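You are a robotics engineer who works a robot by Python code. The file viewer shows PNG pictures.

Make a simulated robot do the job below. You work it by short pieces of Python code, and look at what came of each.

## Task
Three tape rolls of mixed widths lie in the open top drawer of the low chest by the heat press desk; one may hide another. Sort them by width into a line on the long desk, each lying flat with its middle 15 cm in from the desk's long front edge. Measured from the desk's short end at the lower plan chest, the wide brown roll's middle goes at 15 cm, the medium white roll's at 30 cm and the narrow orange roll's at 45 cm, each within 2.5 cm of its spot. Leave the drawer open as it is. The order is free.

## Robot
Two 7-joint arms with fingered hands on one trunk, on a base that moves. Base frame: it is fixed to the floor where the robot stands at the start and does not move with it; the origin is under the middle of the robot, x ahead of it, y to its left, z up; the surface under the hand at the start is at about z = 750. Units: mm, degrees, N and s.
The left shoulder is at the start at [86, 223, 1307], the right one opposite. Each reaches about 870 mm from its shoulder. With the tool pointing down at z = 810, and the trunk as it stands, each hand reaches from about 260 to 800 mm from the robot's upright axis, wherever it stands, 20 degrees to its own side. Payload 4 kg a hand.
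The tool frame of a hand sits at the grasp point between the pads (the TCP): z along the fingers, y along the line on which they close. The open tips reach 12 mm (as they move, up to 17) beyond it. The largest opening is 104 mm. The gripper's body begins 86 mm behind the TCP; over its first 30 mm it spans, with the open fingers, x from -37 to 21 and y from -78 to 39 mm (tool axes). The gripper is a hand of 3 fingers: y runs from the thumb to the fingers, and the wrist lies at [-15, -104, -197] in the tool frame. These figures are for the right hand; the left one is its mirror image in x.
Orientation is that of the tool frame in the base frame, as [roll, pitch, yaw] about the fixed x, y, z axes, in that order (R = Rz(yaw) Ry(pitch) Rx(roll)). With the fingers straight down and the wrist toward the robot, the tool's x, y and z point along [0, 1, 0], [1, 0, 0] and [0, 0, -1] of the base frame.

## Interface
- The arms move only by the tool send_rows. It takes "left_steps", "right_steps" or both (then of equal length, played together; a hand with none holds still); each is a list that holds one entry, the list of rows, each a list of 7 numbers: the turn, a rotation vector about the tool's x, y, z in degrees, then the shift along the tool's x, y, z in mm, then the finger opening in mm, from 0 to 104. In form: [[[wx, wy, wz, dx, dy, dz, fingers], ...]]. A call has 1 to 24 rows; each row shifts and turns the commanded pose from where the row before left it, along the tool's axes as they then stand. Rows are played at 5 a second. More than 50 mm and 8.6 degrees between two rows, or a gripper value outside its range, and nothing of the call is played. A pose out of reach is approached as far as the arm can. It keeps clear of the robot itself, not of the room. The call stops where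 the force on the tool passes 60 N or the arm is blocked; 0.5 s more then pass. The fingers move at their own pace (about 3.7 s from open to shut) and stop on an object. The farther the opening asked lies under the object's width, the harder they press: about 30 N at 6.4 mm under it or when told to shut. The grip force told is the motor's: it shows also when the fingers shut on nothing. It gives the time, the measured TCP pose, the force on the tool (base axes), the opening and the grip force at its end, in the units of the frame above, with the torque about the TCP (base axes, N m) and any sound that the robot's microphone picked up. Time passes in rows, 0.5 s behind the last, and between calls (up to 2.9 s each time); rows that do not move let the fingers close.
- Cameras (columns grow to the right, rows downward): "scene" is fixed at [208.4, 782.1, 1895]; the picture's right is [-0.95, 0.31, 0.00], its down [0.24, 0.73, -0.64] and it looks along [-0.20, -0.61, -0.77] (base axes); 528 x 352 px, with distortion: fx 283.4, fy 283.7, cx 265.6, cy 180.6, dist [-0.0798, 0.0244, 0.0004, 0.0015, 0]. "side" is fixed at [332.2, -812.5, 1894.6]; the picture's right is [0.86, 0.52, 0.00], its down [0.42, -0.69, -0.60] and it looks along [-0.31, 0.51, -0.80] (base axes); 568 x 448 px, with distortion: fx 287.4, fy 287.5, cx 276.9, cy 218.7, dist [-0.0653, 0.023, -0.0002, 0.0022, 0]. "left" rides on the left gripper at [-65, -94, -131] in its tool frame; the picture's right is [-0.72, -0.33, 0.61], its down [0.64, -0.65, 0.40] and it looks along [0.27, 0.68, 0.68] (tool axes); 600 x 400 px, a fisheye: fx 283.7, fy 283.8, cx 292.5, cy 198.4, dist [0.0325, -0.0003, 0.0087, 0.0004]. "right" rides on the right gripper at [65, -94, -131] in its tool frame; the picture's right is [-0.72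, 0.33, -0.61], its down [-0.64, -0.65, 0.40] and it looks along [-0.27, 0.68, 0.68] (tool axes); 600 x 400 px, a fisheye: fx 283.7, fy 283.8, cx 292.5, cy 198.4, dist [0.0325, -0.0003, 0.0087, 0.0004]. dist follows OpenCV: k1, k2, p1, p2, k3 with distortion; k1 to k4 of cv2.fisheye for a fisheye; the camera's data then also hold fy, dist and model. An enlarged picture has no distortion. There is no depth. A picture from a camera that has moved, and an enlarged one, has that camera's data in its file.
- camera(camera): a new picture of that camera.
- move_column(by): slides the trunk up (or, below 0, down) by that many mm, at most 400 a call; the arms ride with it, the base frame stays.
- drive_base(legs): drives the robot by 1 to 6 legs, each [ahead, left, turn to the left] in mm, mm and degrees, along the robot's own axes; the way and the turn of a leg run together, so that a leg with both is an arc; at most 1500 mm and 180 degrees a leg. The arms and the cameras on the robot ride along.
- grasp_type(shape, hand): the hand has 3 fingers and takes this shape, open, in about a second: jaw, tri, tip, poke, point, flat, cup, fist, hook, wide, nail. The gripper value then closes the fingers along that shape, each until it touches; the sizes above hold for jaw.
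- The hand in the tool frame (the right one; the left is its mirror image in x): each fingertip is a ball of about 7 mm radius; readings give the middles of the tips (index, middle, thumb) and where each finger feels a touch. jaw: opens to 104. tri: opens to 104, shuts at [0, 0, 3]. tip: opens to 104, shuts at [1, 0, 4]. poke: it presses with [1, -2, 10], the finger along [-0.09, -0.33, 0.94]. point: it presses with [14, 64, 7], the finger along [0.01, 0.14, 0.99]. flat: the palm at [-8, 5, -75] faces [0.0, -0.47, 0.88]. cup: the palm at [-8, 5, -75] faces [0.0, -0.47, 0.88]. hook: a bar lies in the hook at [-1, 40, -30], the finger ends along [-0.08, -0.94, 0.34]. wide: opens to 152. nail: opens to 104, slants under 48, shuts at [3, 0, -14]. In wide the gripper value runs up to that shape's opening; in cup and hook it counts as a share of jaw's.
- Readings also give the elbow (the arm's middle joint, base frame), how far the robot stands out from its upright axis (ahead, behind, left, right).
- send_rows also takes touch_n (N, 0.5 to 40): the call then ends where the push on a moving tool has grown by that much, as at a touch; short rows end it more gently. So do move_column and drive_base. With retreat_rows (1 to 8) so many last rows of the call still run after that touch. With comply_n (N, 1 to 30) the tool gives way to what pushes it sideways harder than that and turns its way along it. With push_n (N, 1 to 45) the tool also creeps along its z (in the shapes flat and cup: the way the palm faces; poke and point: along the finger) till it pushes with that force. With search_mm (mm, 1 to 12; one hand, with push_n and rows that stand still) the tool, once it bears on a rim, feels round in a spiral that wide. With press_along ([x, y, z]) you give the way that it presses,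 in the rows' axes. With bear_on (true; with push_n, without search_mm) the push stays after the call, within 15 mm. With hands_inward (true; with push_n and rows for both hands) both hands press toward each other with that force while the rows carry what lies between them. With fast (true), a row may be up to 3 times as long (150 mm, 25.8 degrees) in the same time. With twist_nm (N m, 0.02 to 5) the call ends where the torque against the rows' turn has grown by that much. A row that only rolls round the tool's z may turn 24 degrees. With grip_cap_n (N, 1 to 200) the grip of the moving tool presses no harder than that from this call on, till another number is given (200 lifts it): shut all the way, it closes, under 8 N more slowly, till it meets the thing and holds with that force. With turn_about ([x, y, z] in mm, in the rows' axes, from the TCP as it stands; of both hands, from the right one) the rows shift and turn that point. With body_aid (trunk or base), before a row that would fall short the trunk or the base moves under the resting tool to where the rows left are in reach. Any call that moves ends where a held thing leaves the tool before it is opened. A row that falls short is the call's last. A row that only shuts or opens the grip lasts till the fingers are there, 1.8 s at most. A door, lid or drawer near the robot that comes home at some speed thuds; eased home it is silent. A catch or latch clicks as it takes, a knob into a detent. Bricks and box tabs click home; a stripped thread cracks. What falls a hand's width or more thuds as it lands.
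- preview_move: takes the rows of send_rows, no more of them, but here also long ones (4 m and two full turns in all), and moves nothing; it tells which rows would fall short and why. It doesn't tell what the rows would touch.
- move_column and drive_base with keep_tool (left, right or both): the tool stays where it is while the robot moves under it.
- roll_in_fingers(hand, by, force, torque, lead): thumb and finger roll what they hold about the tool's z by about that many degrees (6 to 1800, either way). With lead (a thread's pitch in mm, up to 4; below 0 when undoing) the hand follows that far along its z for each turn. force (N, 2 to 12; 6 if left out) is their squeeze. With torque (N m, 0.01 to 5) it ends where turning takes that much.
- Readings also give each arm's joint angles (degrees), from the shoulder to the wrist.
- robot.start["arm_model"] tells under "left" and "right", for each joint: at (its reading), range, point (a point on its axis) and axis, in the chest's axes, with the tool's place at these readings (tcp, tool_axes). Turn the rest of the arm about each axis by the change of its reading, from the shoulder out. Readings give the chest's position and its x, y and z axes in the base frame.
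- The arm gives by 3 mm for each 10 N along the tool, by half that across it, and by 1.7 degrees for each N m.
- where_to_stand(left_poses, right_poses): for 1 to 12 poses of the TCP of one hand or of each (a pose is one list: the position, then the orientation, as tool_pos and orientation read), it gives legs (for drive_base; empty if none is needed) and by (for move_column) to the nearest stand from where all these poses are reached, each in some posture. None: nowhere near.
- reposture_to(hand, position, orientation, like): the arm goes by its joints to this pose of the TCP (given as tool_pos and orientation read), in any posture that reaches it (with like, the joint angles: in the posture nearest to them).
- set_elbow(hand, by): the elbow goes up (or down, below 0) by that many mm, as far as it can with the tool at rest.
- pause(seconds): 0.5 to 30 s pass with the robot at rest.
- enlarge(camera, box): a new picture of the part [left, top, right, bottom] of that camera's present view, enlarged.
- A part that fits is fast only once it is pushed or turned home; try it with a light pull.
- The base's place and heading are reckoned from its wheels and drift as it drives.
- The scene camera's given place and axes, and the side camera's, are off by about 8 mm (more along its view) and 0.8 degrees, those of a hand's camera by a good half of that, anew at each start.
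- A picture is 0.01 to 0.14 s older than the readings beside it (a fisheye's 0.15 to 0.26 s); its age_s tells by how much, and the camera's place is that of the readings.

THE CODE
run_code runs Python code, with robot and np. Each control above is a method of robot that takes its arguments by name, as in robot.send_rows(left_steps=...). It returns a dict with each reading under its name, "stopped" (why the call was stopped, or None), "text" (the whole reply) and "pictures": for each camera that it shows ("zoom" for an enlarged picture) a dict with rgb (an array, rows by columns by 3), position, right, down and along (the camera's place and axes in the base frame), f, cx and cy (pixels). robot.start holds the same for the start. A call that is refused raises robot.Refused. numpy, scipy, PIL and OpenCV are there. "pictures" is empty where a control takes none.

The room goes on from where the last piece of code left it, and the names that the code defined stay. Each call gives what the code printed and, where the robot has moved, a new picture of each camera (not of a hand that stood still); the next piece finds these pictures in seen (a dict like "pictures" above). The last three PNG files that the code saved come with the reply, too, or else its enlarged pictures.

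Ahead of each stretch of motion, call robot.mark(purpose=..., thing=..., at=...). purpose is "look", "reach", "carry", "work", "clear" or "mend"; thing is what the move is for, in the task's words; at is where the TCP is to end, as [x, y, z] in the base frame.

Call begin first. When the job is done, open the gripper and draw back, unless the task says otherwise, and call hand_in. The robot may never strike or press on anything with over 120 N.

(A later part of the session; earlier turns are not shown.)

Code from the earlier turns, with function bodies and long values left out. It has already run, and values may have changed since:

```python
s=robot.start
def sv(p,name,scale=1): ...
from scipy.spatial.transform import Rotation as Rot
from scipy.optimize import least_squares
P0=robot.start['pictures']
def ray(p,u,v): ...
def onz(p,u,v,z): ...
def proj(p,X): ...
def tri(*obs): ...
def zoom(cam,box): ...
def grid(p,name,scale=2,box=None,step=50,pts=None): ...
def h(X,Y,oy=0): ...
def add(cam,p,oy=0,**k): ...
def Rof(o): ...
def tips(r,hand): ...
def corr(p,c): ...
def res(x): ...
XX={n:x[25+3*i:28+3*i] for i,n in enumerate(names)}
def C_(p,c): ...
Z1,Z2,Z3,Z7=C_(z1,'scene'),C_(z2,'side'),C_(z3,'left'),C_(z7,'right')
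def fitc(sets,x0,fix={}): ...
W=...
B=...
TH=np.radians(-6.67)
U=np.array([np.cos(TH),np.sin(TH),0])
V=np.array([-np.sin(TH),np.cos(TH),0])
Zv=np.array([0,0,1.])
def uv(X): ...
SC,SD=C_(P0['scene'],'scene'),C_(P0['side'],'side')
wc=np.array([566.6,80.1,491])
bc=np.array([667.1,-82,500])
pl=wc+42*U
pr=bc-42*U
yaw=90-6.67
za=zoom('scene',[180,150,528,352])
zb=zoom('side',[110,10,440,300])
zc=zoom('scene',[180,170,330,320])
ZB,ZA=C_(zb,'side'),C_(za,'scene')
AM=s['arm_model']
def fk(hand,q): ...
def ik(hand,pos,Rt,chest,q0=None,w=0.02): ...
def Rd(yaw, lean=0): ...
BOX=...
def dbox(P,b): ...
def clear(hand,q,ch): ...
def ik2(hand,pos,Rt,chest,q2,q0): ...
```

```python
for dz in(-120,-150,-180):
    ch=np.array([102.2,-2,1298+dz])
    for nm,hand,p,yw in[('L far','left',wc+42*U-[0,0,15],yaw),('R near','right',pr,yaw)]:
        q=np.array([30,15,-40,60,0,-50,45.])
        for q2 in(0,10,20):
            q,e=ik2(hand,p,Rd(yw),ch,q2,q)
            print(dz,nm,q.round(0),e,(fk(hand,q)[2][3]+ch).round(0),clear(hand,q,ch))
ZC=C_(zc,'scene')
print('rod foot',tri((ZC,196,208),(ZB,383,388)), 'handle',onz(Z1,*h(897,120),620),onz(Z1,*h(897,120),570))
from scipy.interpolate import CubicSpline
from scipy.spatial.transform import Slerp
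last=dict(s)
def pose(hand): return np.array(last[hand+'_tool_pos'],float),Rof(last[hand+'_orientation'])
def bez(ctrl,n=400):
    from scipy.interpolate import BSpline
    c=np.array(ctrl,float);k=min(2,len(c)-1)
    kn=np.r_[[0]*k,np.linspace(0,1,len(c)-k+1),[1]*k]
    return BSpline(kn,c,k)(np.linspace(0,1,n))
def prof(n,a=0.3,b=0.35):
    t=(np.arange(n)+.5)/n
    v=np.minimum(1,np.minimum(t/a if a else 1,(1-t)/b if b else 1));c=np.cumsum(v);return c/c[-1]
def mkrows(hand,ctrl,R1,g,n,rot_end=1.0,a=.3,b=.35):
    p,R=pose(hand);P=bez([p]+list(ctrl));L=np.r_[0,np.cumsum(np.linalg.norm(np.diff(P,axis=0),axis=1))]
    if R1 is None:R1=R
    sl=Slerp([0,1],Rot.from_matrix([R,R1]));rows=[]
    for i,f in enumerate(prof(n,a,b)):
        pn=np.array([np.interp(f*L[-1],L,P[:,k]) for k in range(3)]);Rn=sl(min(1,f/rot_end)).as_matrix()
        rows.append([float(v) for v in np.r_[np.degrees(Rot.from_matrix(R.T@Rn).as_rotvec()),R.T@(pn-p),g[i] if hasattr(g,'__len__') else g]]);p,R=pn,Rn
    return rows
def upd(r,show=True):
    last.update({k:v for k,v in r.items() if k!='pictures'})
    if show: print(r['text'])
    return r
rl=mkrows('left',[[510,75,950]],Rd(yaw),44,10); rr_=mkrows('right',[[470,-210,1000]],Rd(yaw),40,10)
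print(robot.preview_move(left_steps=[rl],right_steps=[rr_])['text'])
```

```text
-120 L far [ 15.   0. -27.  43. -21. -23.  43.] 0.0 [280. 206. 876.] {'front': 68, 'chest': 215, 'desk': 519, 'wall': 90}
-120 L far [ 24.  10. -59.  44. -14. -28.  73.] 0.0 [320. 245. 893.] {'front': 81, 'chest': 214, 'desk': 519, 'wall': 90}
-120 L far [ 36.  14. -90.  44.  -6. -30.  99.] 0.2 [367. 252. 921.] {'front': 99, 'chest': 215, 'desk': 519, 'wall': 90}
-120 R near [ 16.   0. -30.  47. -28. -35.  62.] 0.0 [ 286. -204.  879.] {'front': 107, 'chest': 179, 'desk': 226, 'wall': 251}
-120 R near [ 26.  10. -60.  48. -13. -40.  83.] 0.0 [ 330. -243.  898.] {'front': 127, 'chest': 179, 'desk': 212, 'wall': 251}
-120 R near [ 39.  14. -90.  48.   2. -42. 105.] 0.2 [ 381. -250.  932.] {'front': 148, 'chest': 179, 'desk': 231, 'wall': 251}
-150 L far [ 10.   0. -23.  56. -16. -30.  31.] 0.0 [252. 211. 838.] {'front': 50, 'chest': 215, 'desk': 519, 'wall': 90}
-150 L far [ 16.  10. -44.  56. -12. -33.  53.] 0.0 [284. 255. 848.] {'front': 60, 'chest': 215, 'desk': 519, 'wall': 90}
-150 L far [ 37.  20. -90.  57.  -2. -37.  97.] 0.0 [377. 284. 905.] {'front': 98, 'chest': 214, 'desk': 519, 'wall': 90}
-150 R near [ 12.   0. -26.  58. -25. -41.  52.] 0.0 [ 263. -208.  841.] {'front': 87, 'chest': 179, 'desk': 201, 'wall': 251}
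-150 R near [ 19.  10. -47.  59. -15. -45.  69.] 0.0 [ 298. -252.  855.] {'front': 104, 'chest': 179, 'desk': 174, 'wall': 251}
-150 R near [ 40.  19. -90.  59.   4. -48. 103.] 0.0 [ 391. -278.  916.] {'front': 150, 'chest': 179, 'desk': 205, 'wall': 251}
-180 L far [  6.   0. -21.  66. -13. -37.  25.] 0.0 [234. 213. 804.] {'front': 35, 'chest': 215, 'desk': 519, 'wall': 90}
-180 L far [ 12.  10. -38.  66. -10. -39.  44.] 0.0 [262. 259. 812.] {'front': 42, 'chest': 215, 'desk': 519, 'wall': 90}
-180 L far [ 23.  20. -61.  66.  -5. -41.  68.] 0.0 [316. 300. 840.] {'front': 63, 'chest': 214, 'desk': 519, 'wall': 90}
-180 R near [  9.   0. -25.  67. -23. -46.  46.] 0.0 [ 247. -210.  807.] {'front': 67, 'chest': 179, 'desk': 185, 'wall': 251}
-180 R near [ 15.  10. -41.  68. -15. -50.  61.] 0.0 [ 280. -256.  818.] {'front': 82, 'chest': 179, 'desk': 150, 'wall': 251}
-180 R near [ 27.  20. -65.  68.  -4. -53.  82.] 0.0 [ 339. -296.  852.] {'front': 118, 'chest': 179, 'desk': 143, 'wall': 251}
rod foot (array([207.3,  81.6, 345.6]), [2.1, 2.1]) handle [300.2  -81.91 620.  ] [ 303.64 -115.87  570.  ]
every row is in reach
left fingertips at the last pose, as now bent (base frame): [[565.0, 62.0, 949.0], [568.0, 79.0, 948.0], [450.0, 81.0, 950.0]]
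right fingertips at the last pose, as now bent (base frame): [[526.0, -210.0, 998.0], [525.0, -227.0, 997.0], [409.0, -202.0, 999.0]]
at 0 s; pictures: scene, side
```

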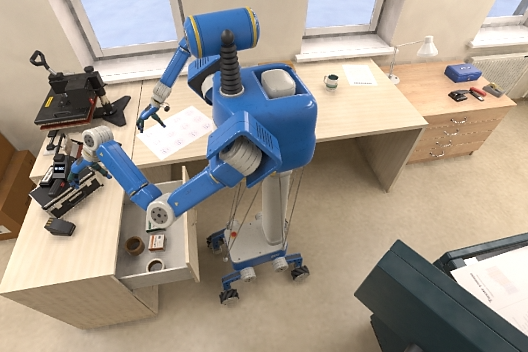

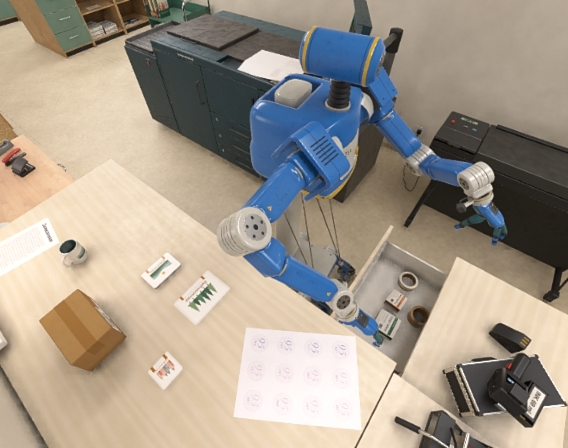

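```python
for dz in(180,200,230):
    rl=mkrows('left',[[608,75,950],[608,75,476+dz]],Rd(yaw),44,20); rr_=mkrows('right',[[570,-77,950],[625,-77,500+dz]],Rd(yaw),40,20)
    r=robot.preview_move(left_steps=[rl]);print(dz,r['text'],r.keys());print(robot.preview_move(right_steps=[rr_])['text'])
for dz in(-190,-220,-250):
    ch=np.array([2.2,-2,1298+dz])
    for hand,yw,sg in[('left',yaw,1),('left',yaw-30,1),('left',yaw+30,1),('right',yaw,1),('right',yaw+30,1),('right',yaw+60,1)]:
        q=np.array([30,15,-40,60,0,-50,45.])
        p=wc+sg*42*Rd(yw)[:,1]-[0,0,15]
        for q2 in(10,25):
            q,e=ik2(hand,p,Rd(yw),ch,q2,q)
            print(dz,hand,round(yw),q.round(0),e,(fk(hand,q)[2][3]+ch).round(0),clear(hand,q,ch))
```

```text
180 every row is in reach
left fingertips at the last pose, as now bent (base frame): [[664.0, 62.0, 655.0], [667.0, 78.0, 654.0], [549.0, 81.0, 656.0]] dict_keys(['stopped', 'text', 'every row is in reach', 'left fingertips at the last pose, as now bent (base frame)', 'pictures'])
every row is in reach
right fingertips at the last pose, as now bent (base frame): [[682.0, -77.0, 678.0], [681.0, -94.0, 677.0], [565.0, -70.0, 679.0]]
200 every row is in reach
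left fingertips at the last pose, as now bent (base frame): [[664.0, 61.0, 675.0], [667.0, 78.0, 674.0], [548.0, 81.0, 676.0]] dict_keys(['stopped', 'text', 'every row is in reach', 'left fingertips at the last pose, as now bent (base frame)', 'pictures'])
every row is in reach
right fingertips at the last pose, as now bent (base frame): [[682.0, -78.0, 698.0], [681.0, -95.0, 697.0], [565.0, -70.0, 699.0]]
230 every row is in reach
left fingertips at the last pose, as now bent (base frame): [[664.0, 62.0, 705.0], [667.0, 78.0, 704.0], [548.0, 81.0, 706.0]] dict_keys(['stopped', 'text', 'every row is in reach', 'left fingertips at the last pose, as now bent (base frame)', 'pictures'])
every row is in reach
right fingertips at the last pose, as now bent (base frame): [[682.0, -77.0, 728.0], [681.0, -94.0, 727.0], [565.0, -70.0, 729.0]]
-190 left 83 [ 36.  10. -56.  39.   7. -29.  55.] 0.0 [281. 234. 860.] {'front': 63, 'chest': 215, 'desk': 519, 'wall': 90}
-190 left 83 [ 47.  14. -90.  40.  19. -27.  81.] 0.4 [319. 240. 895.] {'front': 82, 'chest': 215, 'desk': 519, 'wall': 90}
-190 left 53 [ 39.  10. -56.  32.  62. -20. -20.] 0.0 [293. 231. 870.] {'front': 75, 'chest': 199, 'desk': 548, 'wall': 76}
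-190 left 53 [ 48.  13. -90.  33.  84. -10.  -7.] 0.5 [321. 237. 897.] {'front': 90, 'chest': 199, 'desk': 548, 'wall': 77}
-190 left 113 [ 48.   9. -90.  36.  20. -45. 104.] 0.1 [317. 212. 893.] {'front': 82, 'chest': 214, 'desk': 486, 'wall': 112}
-190 left 113 [ 48.   9. -90.  36.  20. -46. 104.] 0.7 [317. 214. 893.] {'front': 82, 'chest': 214, 'desk': 486, 'wall': 112}
-190 right 83 [ 50. -14. -90.  12.  19. -30.  93.] 29.2 [284. -90. 901.] {'front': 79, 'chest': 233, 'desk': 331, 'wall': 140}
-190 right 83 [ 50. -13. -90.  12.  19. -31.  93.] 29.2 [284. -91. 901.] {'front': 80, 'chest': 233, 'desk': 330, 'wall': 140}
-190 right 113 [ 50. -12. -90.  11.  32. -14.  57.] 26.4 [ 289. -100.  900.] {'front': 87, 'chest': 220, 'desk': 324, 'wall': 154}
-190 right 113 [ 50. -11. -90.  12.  31. -14.  57.] 26.5 [ 290. -101.  900.] {'front': 87, 'chest': 220, 'desk': 323, 'wall': 154}
-190 right 143 [ 51. -10. -90.  11. 116. -12. -50.] 33.1 [ 295. -107.  902.] {'front': 98, 'chest': 206, 'desk': 320, 'wall': 168}
-190 right 143 [ 51. -10. -90.  12. 116. -11. -49.] 33.1 [ 296. -109.  902.] {'front': 98, 'chest': 205, 'desk': 319, 'wall': 168}
-220 left 83 [ 29.  10. -41.  51.   3. -38.  42.] 0.0 [254. 245. 812.] {'front': 41, 'chest': 215, 'desk': 519, 'wall': 90}
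-220 left 83 [ 49.  20. -90.  52.  19. -33.  82.] 0.1 [330. 271. 882.] {'front': 80, 'chest': 215, 'desk': 519, 'wall': 90}
-220 left 53 [ 31.  10. -36.  47.  40. -32. -18.] 0.0 [263. 246. 818.] {'front': 49, 'chest': 199, 'desk': 548, 'wall': 76}
-220 left 53 [ 50.  21. -90.  47.  56. -14.  23.] 0.1 [332. 274. 886.] {'front': 89, 'chest': 199, 'desk': 548, 'wall': 76}
-220 left 113 [ 35.  10. -53.  49.  -4. -55.  84.] 0.0 [275. 236. 826.] {'front': 51, 'chest': 214, 'desk': 486, 'wall': 112}
-220 left 113 [ 50.  16. -90.  49.  21. -52. 105.] 0.3 [330. 246. 879.] {'front': 81, 'chest': 214, 'desk': 486, 'wall': 112}
-220 right 83 [ 53. -14. -90.  13.  25. -35.  88.] 12.1 [292. -86. 882.] {'front': 79, 'chest': 223, 'desk': 321, 'wall': 123}
-220 right 83 [ 53. -13. -90.  14.  25. -35.  89.] 12.3 [294. -89. 881.] {'front': 80, 'chest': 223, 'desk': 319, 'wall': 123}
-220 right 113 [ 53. -11. -90.  13.  43. -17.  48.] 8.4 [300. -99. 881.] {'front': 89, 'chest': 206, 'desk': 313, 'wall': 140}
-220 right 113 [ 53. -10. -90.  15.  41. -18.  49.] 8.6 [ 302. -103.  881.] {'front': 89, 'chest': 206, 'desk': 311, 'wall': 141}
-220 right 143 [ 54. -10. -90.  12. 115. -16. -46.] 16.0 [ 306. -106.  883.] {'front': 100, 'chest': 188, 'desk': 310, 'wall': 158}
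-220 right 143 [ 54.  -9. -90.  13. 113. -16. -45.] 16.1 [ 307. -109.  883.] {'front': 100, 'chest': 188, 'desk': 309, 'wall': 158}
-250 left 83 [ 26.  10. -35.  60.   3. -44.  36.] 0.0 [239. 251. 774.] {'front': 23, 'chest': 215, 'desk': 519, 'wall': 90}
-250 left 83 [ 52.  25. -90.  61.  21. -38.  83.] 0.0 [338. 293. 870.] {'front': 79, 'chest': 214, 'desk': 519, 'wall': 90}
-250 left 53 [ 27.  10. -30.  56.  33. -40. -16.] 0.0 [247. 252. 778.] {'front': 29, 'chest': 199, 'desk': 548, 'wall': 76}
-250 left 53 [ 46.  25. -77.  57.  48. -23.  20.] 0.0 [321. 302. 851.] {'front': 75, 'chest': 199, 'desk': 548, 'wall': 76}
-250 left 113 [ 30.  10. -44.  58.  -8. -61.  76.] 0.0 [257. 244. 784.] {'front': 30, 'chest': 214, 'desk': 486, 'wall': 110}
-250 left 113 [ 52.  20. -90.  59.  23. -57. 106.] 0.1 [340. 269. 865.] {'front': 79, 'chest': 214, 'desk': 486, 'wall': 112}
-250 right 83 [ 56.  -8. -90.  26.  27. -44.  89.] 1.4 [ 316. -112.  862.] {'front': 84, 'chest': 215, 'desk': 294, 'wall': 112}
-250 right 83 [ 56.  -7. -90.  28.  26. -44.  90.] 2.3 [ 318. -116.  861.] {'front': 84, 'chest': 216, 'desk': 292, 'wall': 113}
-250 right 113 [ 56.  -2. -90.  31.  36. -26.  57.] 0.7 [ 328. -140.  862.] {'front': 96, 'chest': 199, 'desk': 276, 'wall': 134}
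-250 right 113 [ 56.  -2. -90.  32.  35. -27.  58.] 1.4 [ 329. -143.  862.] {'front': 96, 'chest': 200, 'desk': 275, 'wall': 135}
-250 right 143 [ 57.  -6. -90.  20. 105. -19. -34.] 2.0 [ 324. -123.  865.] {'front': 105, 'chest': 173, 'desk': 290, 'wall': 149}
-250 right 143 [ 57.  -4. -90.  22. 101. -19. -30.] 2.9 [ 326. -129.  865.] {'front': 106, 'chest': 174, 'desk': 286, 'wall': 150}
at 0 s; pictures: scene, side
```

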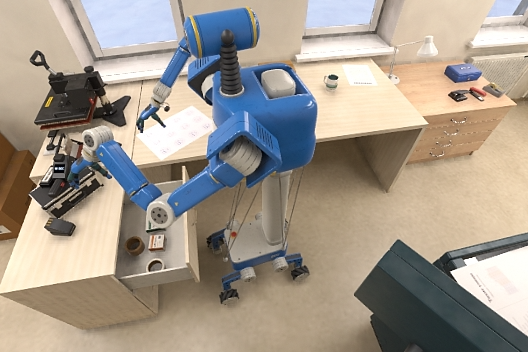

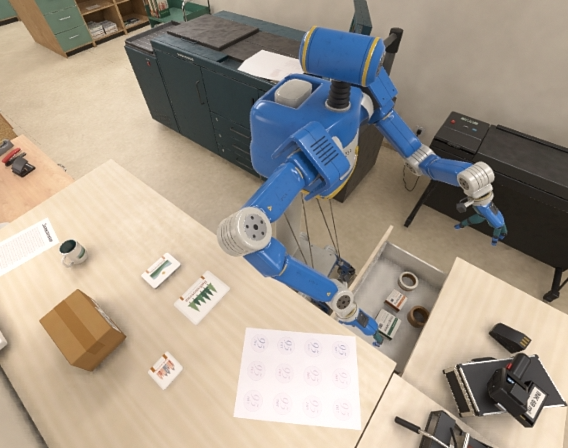

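```python
robot.mark(purpose='reach',thing='medium white roll',at=[608,75,491])
rl=mkrows('left',[[595,72,1020],[590,77,880]],Rd(yaw),42,10); rr_=mkrows('right',[[555,-185,985]],Rd(yaw),38,10)
r=upd(robot.send_rows(left_steps=[rl],right_steps=[rr_]),False);print(r['stopped'],r['left_tool_pos'],r['right_tool_pos'],r['left_elbow'],r['right_elbow'],r['chest position'])
if not r['stopped'] and r['right_elbow'][2]>1020 and r['left_elbow'][2]>980:
    r=upd(robot.move_column(by=float(1128-r['chest position'][2])))
```

```text
None [591.3, 77.8, 882.3] [550.6, -186.3, 985.5] [242.4, 314.1, 1039.3] [247.8, -436.8, 1131.8] [2.6, -1.7, 1298.2]
time: 6.0
left_tool_pos: [588.9, 78.2, 714.2]
left_orientation: [179.9, -0.1, 83.6]
left_force: [0.4, -0.5, 0.1]
left_wrist_torque: [0.04, 0.01, 0.01]
left_gripper_width: 40.2
left_finger_force: 0.0
left_shape: jaw
left_fingertips: [[-5.6, 27.9, 4.2], [10.5, 27.5, 4.2], [0.3, -29.1, 3.2]]
left_joint angles: [26.8, 22.2, -36.3, 95.1, 11.2, -72.0, 39.1]
left_elbow: [242.9, 314.3, 871.8]
right_tool_pos: [552.2, -183.9, 816.7]
right_orientation: [179.7, 0.1, 83.5]
right_force: [0.2, 0.8, -0.2]
right_wrist_torque: [0.01, 0.0, -0.01]
right_gripper_width: 38.1
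right_finger_force: 0.1
right_shape: jaw
right_fingertips: [[6.4, 25.5, 3.8], [-10.7, 26.0, 4.2], [-0.9, -27.3, 3.2]]
right_joint angles: [32.4, 49.8, -39.8, 117.9, 27.3, -84.5, 62.0]
right_elbow: [249.8, -440.3, 967.8]
trunk travel left (down, up): [-544.0, 396.0]
robot x, y, heading: [0.1, 0.6, -0.1]
stands out: [655.0, 304.0, 392.0, 517.0]
chest position: [1.9, -0.8, 1128.2]
chest axes: [[1.0, 0.0, -0.0021], [0.0, 1.0, 0.0006], [0.0021, -0.0006, 1.0]]
at 6 s; pictures: scene, right, left, side
```

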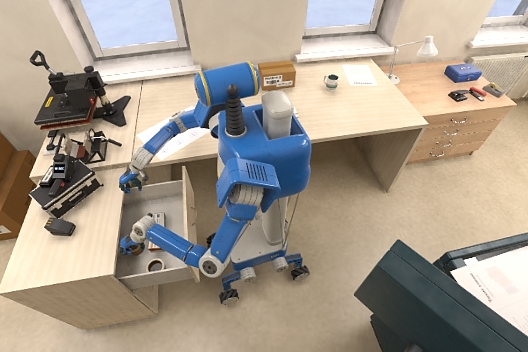

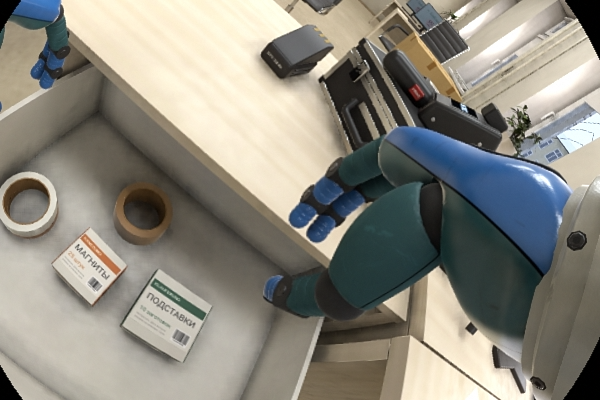

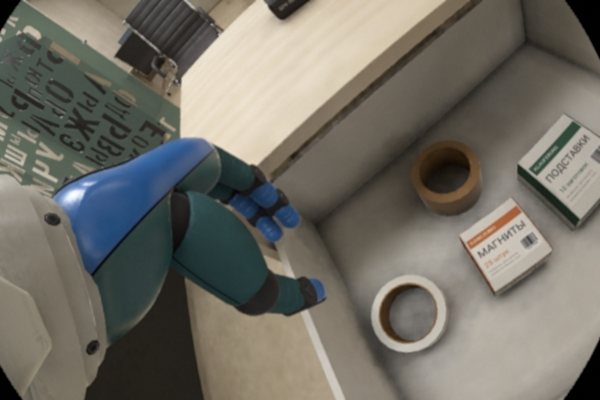

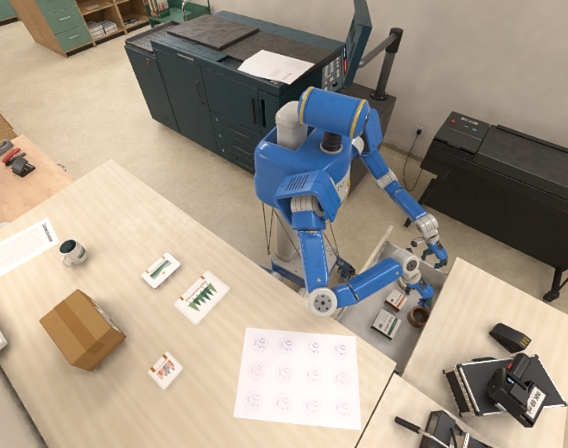

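```python
def circ(c,r,n=36): 
    a=np.linspace(0,2*np.pi,n,endpoint=False);return np.array(c[:3])+r*np.stack([np.cos(a),np.sin(a),0*a],1)
y1=zoom('left',[360,120,590,360]); y2=zoom('right',[0,160,220,370])
model=np.vstack([circ(W[0],W[0][3]),circ(B[0],B[0][3])]+[XX[k] for k in XX if k[0] in 'og'])
grid(y1,'a.png',pts=proj(C_(y1,'left'),model)); grid(y2,'b.png',pts=proj(C_(y2,'right'),model))
y3=zoom('scene',[105,195,235,295]); grid(y3,'c.png',pts=proj(C_(y3,'scene'),tips(last,'left')))
```

```text
at 6 s; pictures: a.png, b.png, c.png
```

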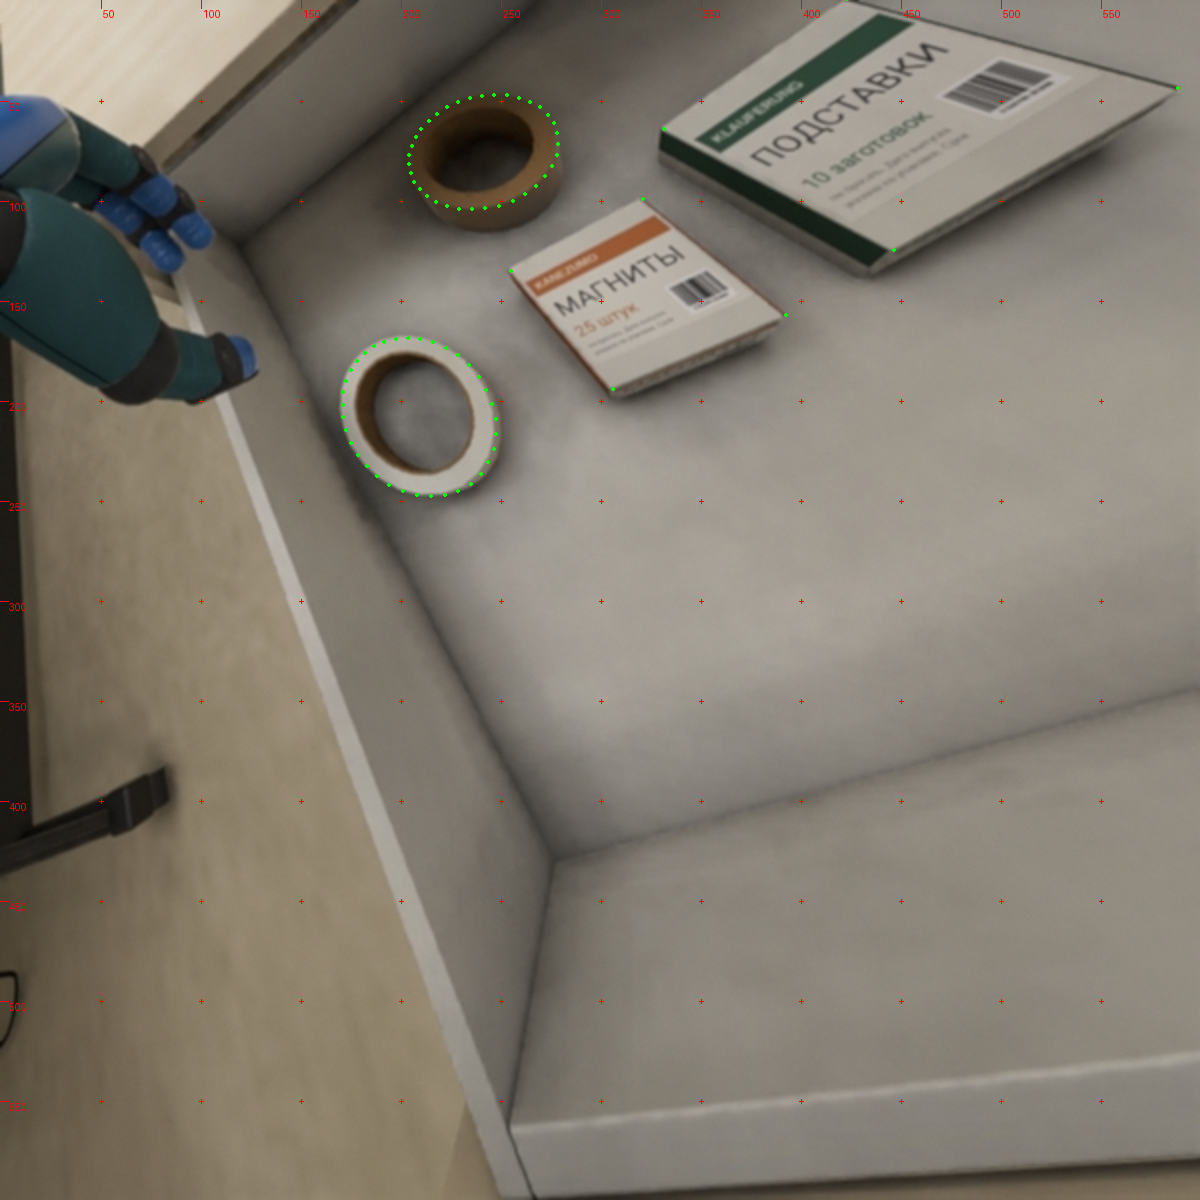

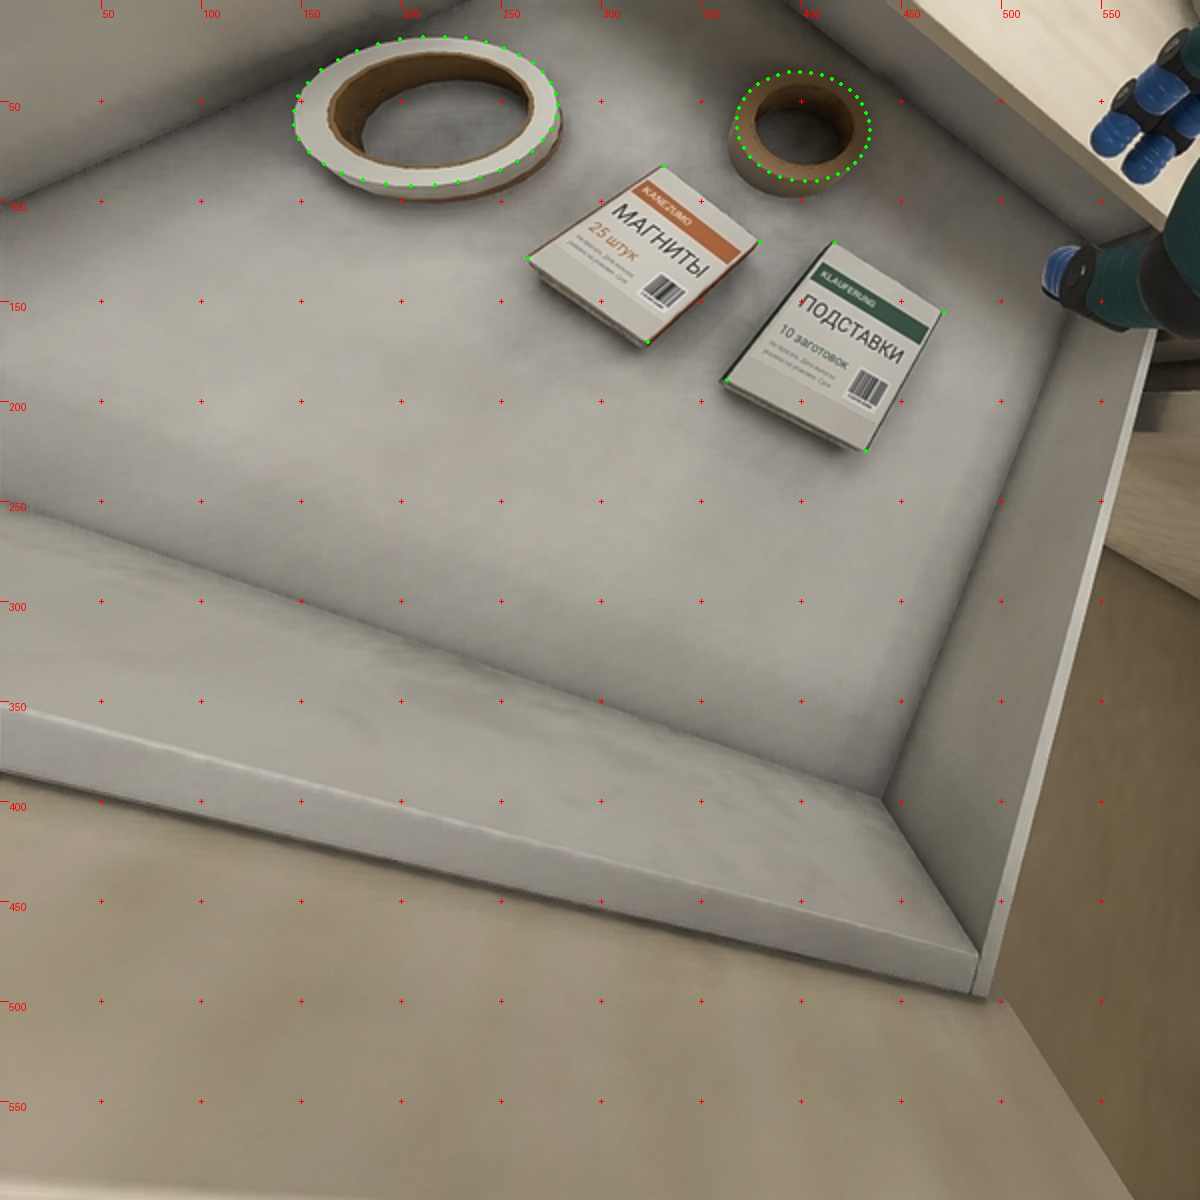

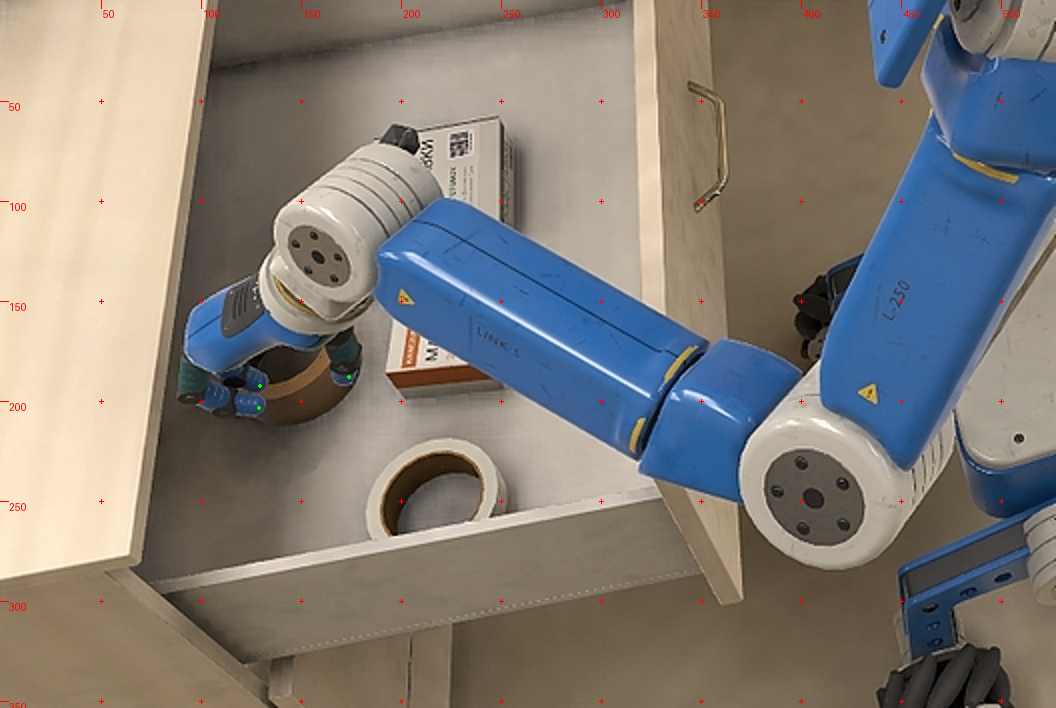

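```python
def brief(r,hands=('left','right')):
    print('t',r['time'],'stopped',r['stopped'],'base',r['robot x, y, heading'],'chest',r['chest position'])
    for hd in hands: print(hd,*[(k[len(hd)+1:],r[k]) for k in r if k.startswith(hd+'_')])
    print({k:v for k,v in r.items() if k not in s and not k.startswith(('left_','right_'))})
pl=np.array([566.6,80.1,492])+42.2*U-1*V
rl=mkrows('left',[[590,78,620],[pl[0],pl[1],560],pl],Rd(yaw),42,11,b=.6)
print(robot.preview_move(left_steps=[rl])['text'])
r=upd(robot.send_rows(left_steps=[rl]),False);brief(r,['left'])
print(pl,clear('left',r['left_joint angles'],np.array(r['chest position'])))
y1=zoom('left',[220,170,440,390]); y2=zoom('right',[0,140,110,260]); y3=zoom('side',[370,235,450,315])
```

```text
every row is in reach
left fingertips at the last pose, as now bent (base frame): [[636.0, 64.0, 486.0], [639.0, 81.0, 486.0], [581.0, 77.0, 487.0]]
t 8.5 stopped None base [0.1, 0.6, -0.1] chest [2.3, -1.1, 1128.2]
left ('tool_pos', [608.1, 73.7, 490.8]) ('orientation', [-179.9, -0.1, 83.0]) ('force', [0.4, -0.1, -0.3]) ('wrist_torque', [-0.04, 0.02, 0.04]) ('gripper_width', 40.2) ('finger_force', 0.1) ('shape', 'jaw') ('fingertips', [[-5.6, 27.9, 4.2], [10.5, 27.5, 4.2], [0.3, -29.1, 3.2]]) ('joint angles', [32.1, 5.3, -39.6, 37.5, 1.0, -28.7, 42.2]) ('elbow', [265.0, 217.5, 869.1])
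{"left joints allow a turn about the tool's z of": [10.0, -30.0]}
[608.4   74.21 492.  ] {'front': 71, 'chest': 213, 'desk': 518, 'wall': 104}
at 9 s; pictures: scene, left, side, 041_zoom.png, 042_zoom.png, 043_zoom.png
```

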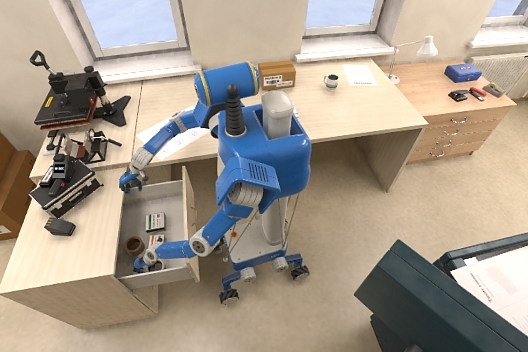

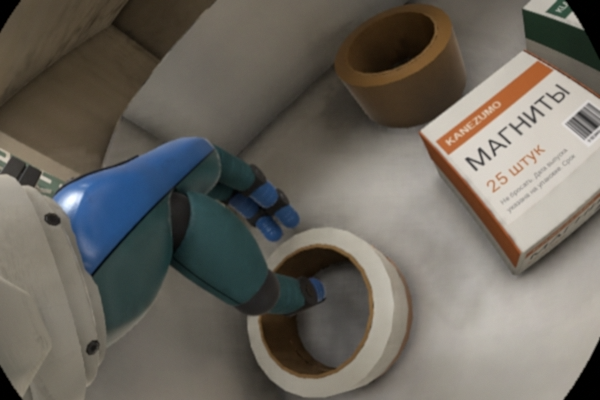

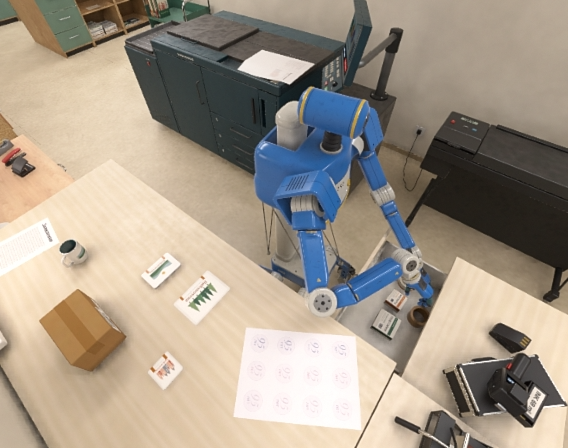

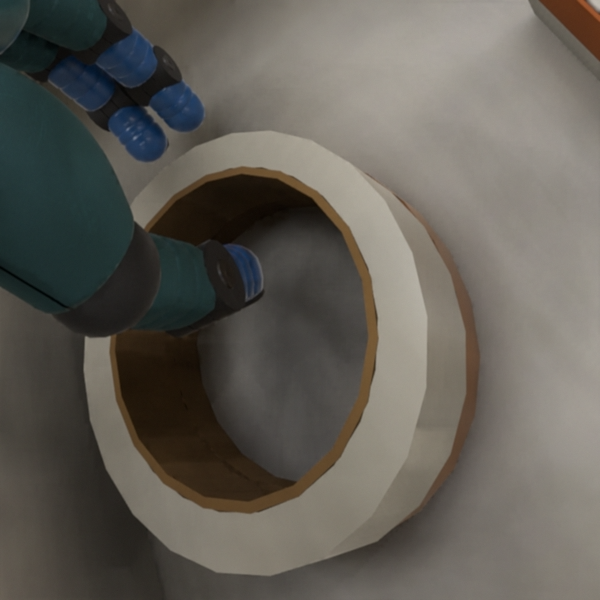

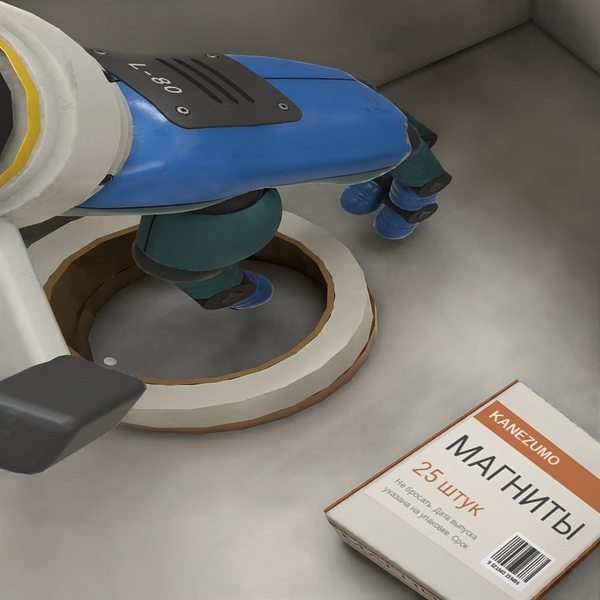

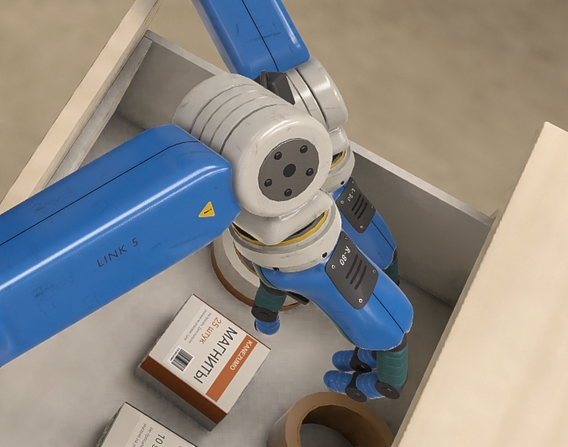

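```python
Y1,Y2=C_(y1,'left'),C_(y2,'right')
d2=lambda L:[(2*a+.5,2*b+.5) for a,b in L]
f=fitc([(Y1,0,d2([(186,153),(230,133),(277,131),(325,146),(367,182),(402,238),(427,315),(426,397),(398,483),(342,547),(268,576),(192,567),(128,525),(92,462),(83,385)])),
 (Y2,0,d2([(310,222),(343,248),(364,280),(366,315),(345,349),(298,378),(232,399),(160,406)]))],W[0]);print(f)
if abs(f[0][2]-500)<5:
    r=upd(robot.send_rows(left_steps=[[[0,0,0,0,0,0,0]]*2]),False);brief(r,['left'])
    y1=zoom('left',[220,170,440,390]); y2=zoom('right',[0,140,110,260])
```

```text
(array([566.  ,  76.94, 504.8 ,  46.39]), 0.69)
t 10.8 stopped None base [0.1, 0.6, -0.1] chest [2.3, -1.1, 1128.1]
left ('tool_pos', [608.1, 73.7, 490.4]) ('orientation', [-179.9, -0.1, 83.0]) ('force', [-0.7, 0.0, 0.3]) ('mean force', [0.12, -0.09, 0.05]) ('wrist_torque', [-0.02, -0.04, -0.03]) ('gripper_width', 4.4) ('finger_force', 30.2) ('shape', 'jaw') ('fingertips', [[-5.5, 7.0, 3.9], [9.2, 8.5, 3.0], [1.8, -12.5, 3.0]]) ('touch', [[-4.2, 3.8, 3.6], [9.6, 3.5, 2.7], [-0.3, -7.3, 3.8]]) ('joint angles', [32.1, 5.2, -39.6, 37.3, 0.8, -28.5, 42.3]) ('elbow', [267.1, 216.1, 870.1])
{"left joints allow a turn about the tool's z of": [10.0, -30.0]}
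at 11 s; pictures: scene, left, side, 046_zoom.png, 047_zoom.png
```

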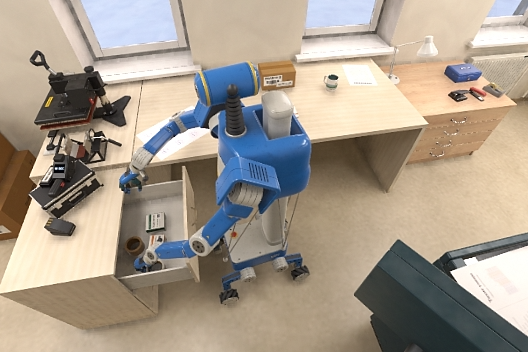

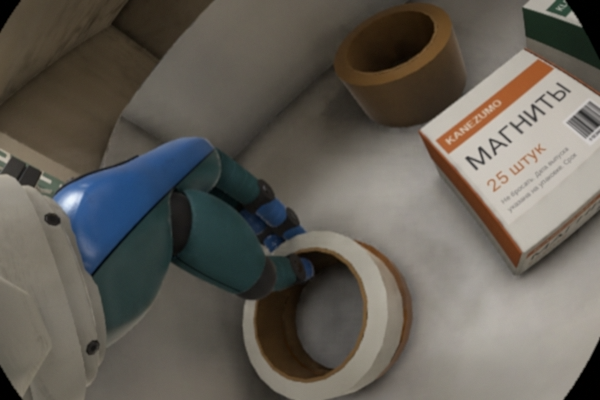

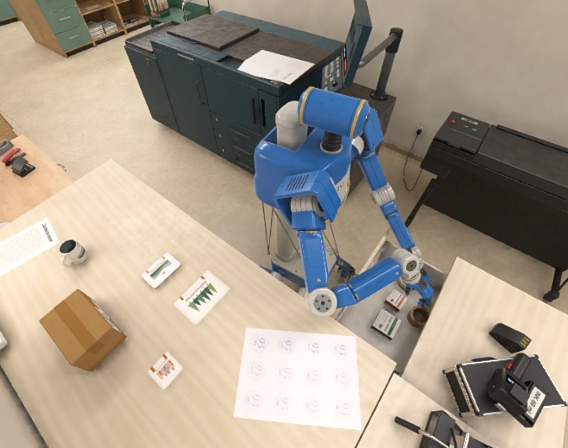

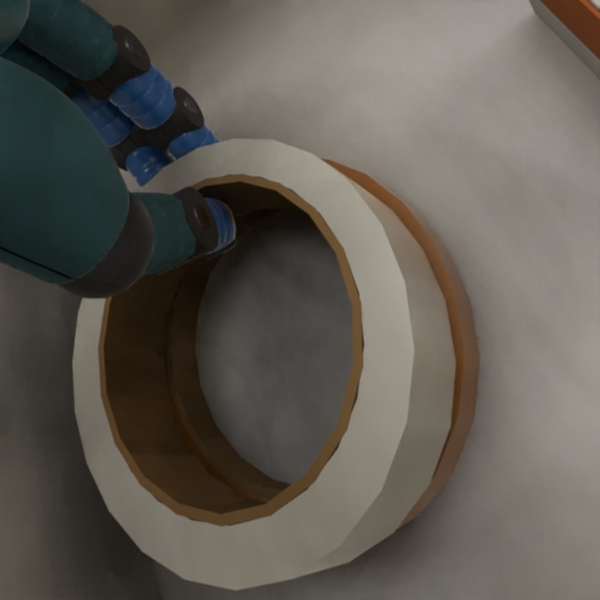

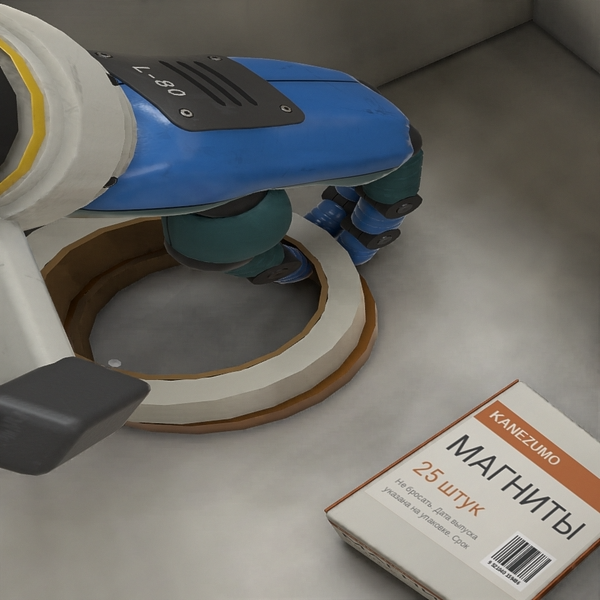

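```python
def xy(u,v,z): return u*U+v*V+z*Zv
BOX['chest']=([666,-390,695],[1200,248,721])
robot.mark(purpose='carry',thing='medium white roll',at=[float(v) for v in xy(-915,-549,766)])
p,R=pose('left')
rl=mkrows('left',[p+[0,0,50],[585,72,590],[575,76,720],[560,150,860]],Rd(90),0,14,a=.45)
print(robot.preview_move(left_steps=[rl])['text'])
r=upd(robot.send_rows(left_steps=[rl]),False);brief(r,['left'])
y1=zoom('left',[220,180,440,400]); y2=zoom('right',[0,150,190,320]); 
c=proj(SD,pose('left')[0])[0]; y3=zoom('side',[int(c[0]-45),int(c[1]-45),int(c[0]+35),int(c[1]+30)])
```

```text
every row is in reach
left fingertips at the last pose, as now bent (base frame): [[568.0, 145.0, 855.0], [570.0, 160.0, 856.0], [549.0, 152.0, 856.0]]
t 14.0 stopped None base [0.1, 0.6, -0.1] chest [2.3, -0.4, 1127.9]
left ('tool_pos', [560.2, 151.6, 861.0]) ('orientation', [179.7, 0.2, 89.8]) ('force', [0.4, -0.9, 0.5]) ('wrist_torque', [0.0, -0.03, -0.03]) ('gripper_width', 3.2) ('finger_force', 29.7) ('shape', 'jaw') ('fingertips', [[-7.4, 8.2, 3.5], [10.9, 6.5, 2.9], [-1.2, -12.0, 2.7]]) ('touch', [[-7.2, 4.2, 4.2], [10.1, 1.6, 3.2], [-2.2, -8.0, 3.6]]) ('joint angles', [28.1, 29.9, -21.9, 117.4, 20.2, -96.4, 38.5]) ('elbow', [251.9, 359.7, 896.1])
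{"left joints allow a turn about the tool's z of": [220.0, -30.0]}
at 14 s; pictures: scene, left, side, 051_zoom.png, 052_zoom.png, 053_zoom.png
```

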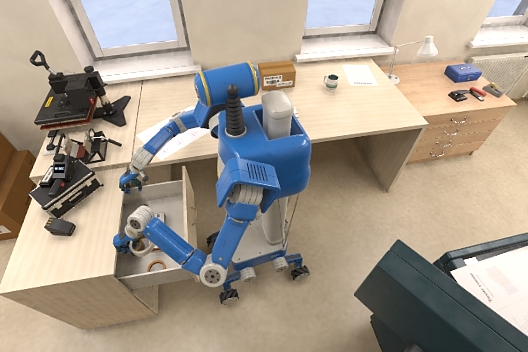

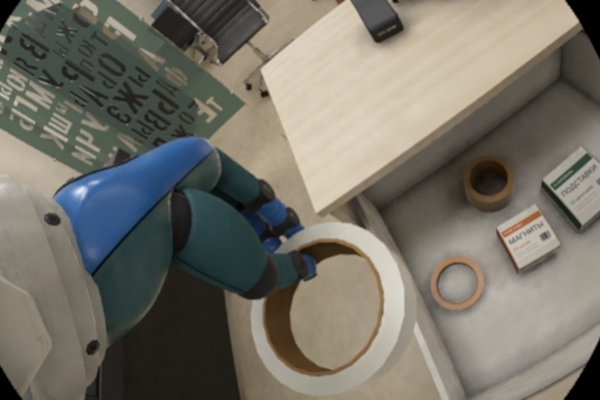

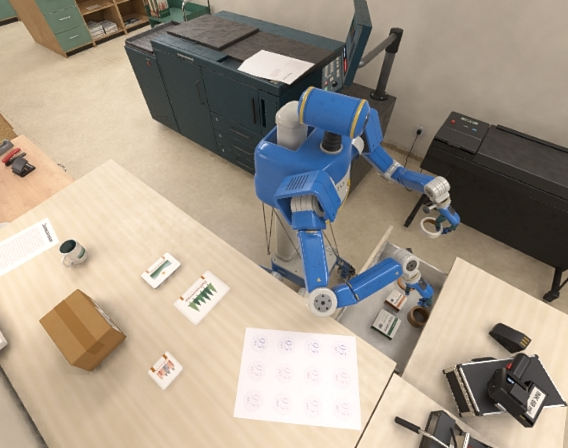

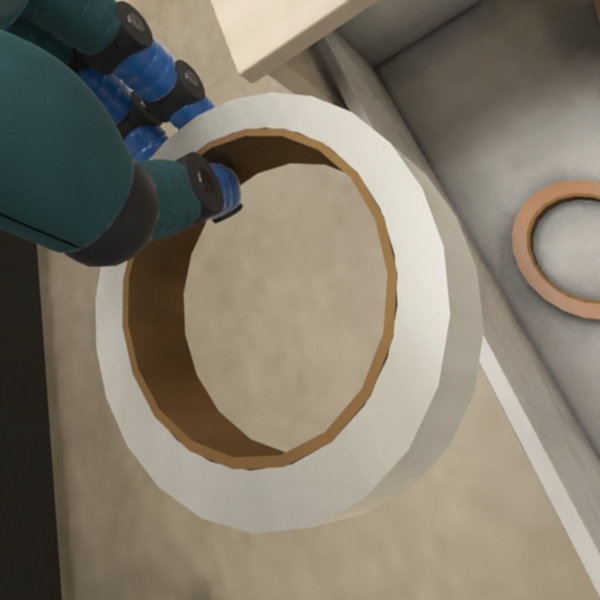

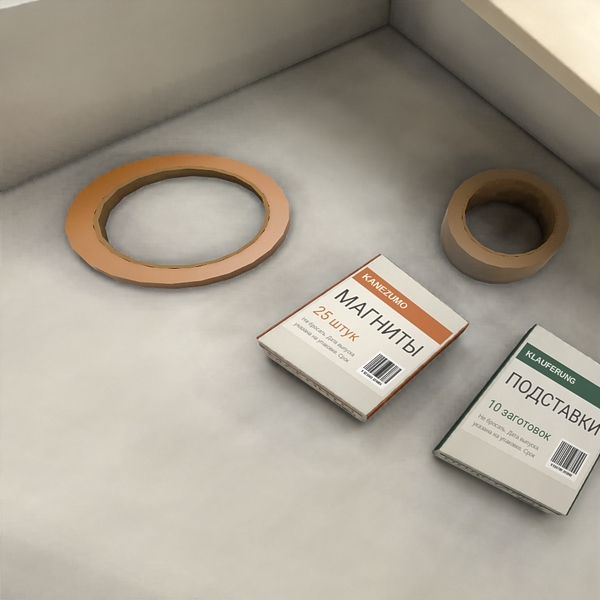

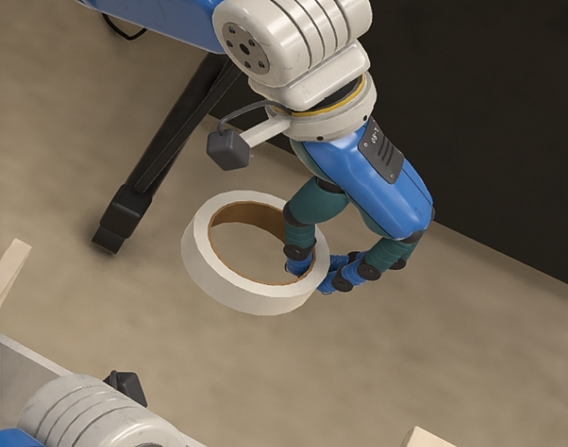

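```python
def fitring(sets,x0,wid,rad=None):
    # sets: (pic, 'top'|'bot', pts) ; x = centre of top, tilt rx, ry, radius
    Rr=[(k,)+ray(p,u,v) for p,k,pts in sets for u,v in pts]
    def nrm(x): return Rot.from_rotvec(np.radians([x[3],x[4],0])).apply([0,0,1.])
    def f(x):
        n=nrm(x);r=[]
        for k,o,d in Rr:
            c=x[:3]-(wid*n if k=='bot' else 0)
            q=o+d*((c-o)@n)/(d@n); r.append(np.linalg.norm(q-c)-x[5])
        if rad: r.append((x[5]-rad)*10)
        return np.array(r)
    so=least_squares(f,list(x0)+[0,0,47.5]);return so.x[:3],nrm(so.x),so.x[5],so.fun.std()
Y1,Y2,Y3=C_(y1,'left'),C_(y2,'right'),C_(y3,'side')
top=[(185,126),(224,103),(272,92),(323,99),(372,126),(416,180),(443,245),(450,318),(436,390),(400,462),(337,515),(262,532),(188,515),(135,470),(103,402),(95,325)]
bot=[(447,205),(473,265),(483,335),(472,395),(440,457),(390,500)]
p,R=pose('left')
for sets in ([(Y1,'top',top),(Y1,'bot',bot)],[(Y1,'top',top),(Y3,'top',[(193,225),(204,202),(232,190),(268,194),(329,258),(319,284),(290,296),(250,290),(212,265)])]):
    c,n,rad,e=fitring(sets,p+[-42,0,10],25,47.5);print(R.T@(c-p),R.T@n,rad,e)
O=fitc([(Y2,0,d2([(65,228),(75,200),(105,175),(150,157),(200,153),(245,162),(277,182),(290,210),(280,240),(240,268),(185,283),(130,280),(85,260)]))],W[0],{2:476});print(O)
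```

```text
[ -5.42 -40.89 -12.71] [-0.04  0.03 -1.  ] 47.500397774412285 0.3590912238928077
[ -5.49 -41.65 -11.67] [-0.04  0.   -1.  ] 47.50078562373008 1.0508134326141314
(array([569.09,  78.19, 476.  ,  47.79]), 0.36)
at 14 s; pictures: none, as the robot has not moved
```

```python
Rb=Rd(112); pr=np.array([667.1,-82.7,499])-40.3*Rb[:,1]+1.5*Rb[:,0]
print(pr,uv(pr),uv(pose('right')[0]))
robot.mark(purpose='reach',thing='wide brown roll',at=[float(v) for v in pr])
ur,vr,_=uv(pr)
rr_=mkrows('right',[xy(570,vr-15,690),xy(574,vr,580),xy(ur,vr,560),pr],Rb,32,16,rot_end=.7,a=.25,b=.65)
print(np.round(rr_,1)); pv=robot.preview_move(right_steps=[rr_])['text'];print(pv)
if pv.startswith('every'):
    r=upd(robot.send_rows(right_steps=[rr_]),False);brief(r,['right'])
    print(clear('right',r['right_joint angles'],np.array(r['chest position'])))
    y1=zoom('right',[160,130,400,370]); y2=zoom('left',[445,140,565,260])
```

```text
[629.17 -96.41 499.  ] [636.11 -22.67 499.  ] [ 568.56 -119.77  815.7 ]
[[  0.    0.   -0.6   2.8   0.    4.3  32. ]
 [  0.    0.   -1.7   8.4   0.2  13.   32. ]
 [  0.    0.   -2.9  13.7   0.8  21.9  32. ]
 [  0.    0.   -4.   18.3   2.1  31.1  32. ]
 [  0.    0.   -4.6  19.2   3.7  36.4  32. ]
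 [  0.    0.   -4.6  16.1   4.8  37.7  32. ]
 [  0.    0.   -4.2   9.2   4.2  36.3  32. ]
 [  0.    0.   -3.8   2.1   6.3  33.   32. ]
 [  0.    0.   -2.   -4.4  15.   24.9  32. ]
 [  0.    0.    0.  -10.5  20.1  12.   32. ]
 [  0.    0.    0.   -6.3  11.5  17.2  32. ]
 [  0.    0.    0.   -2.5   4.6  17.1  32. ]
 [  0.    0.    0.   -0.9   1.7  13.8  32. ]
 [  0.    0.    0.   -0.3   0.5   9.9  32. ]
 [  0.    0.    0.   -0.1   0.1   6.   32. ]
 [  0.    0.    0.   -0.    0.    2.   32. ]]
every row is in reach
right fingertips at the last pose, as now bent (base frame): [[652.0, -81.0, 495.0], [658.0, -97.0, 495.0], [605.0, -106.0, 496.0]]
t 18.0 stopped None base [0.1, 0.6, -0.1] chest [3.0, 1.6, 1128.0]
right ('tool_pos', [630.6, -96.0, 499.7]) ('orientation', [-179.9, -0.1, 111.7]) ('force', [0.1, 0.1, -0.2]) ('wrist_torque', [0.0, 0.0, 0.02]) ('gripper_width', 29.5) ('finger_force', 0.1) ('shape', 'jaw') ('fingertips', [[5.3, 22.2, 3.9], [-10.9, 23.8, 3.8], [0.0, -24.0, 3.2]]) ('joint angles', [42.6, 12.6, -66.1, 30.4, 47.1, -16.4, 16.5]) ('elbow', [305.4, -237.2, 902.1])
{"right joints allow a turn about the tool's z of": [0.0, 0.0]}
{'front': 134, 'chest': 113, 'desk': 213, 'wall': 311}
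at 18 s; pictures: scene, right, side, 057_zoom.png, 058_zoom.png
```

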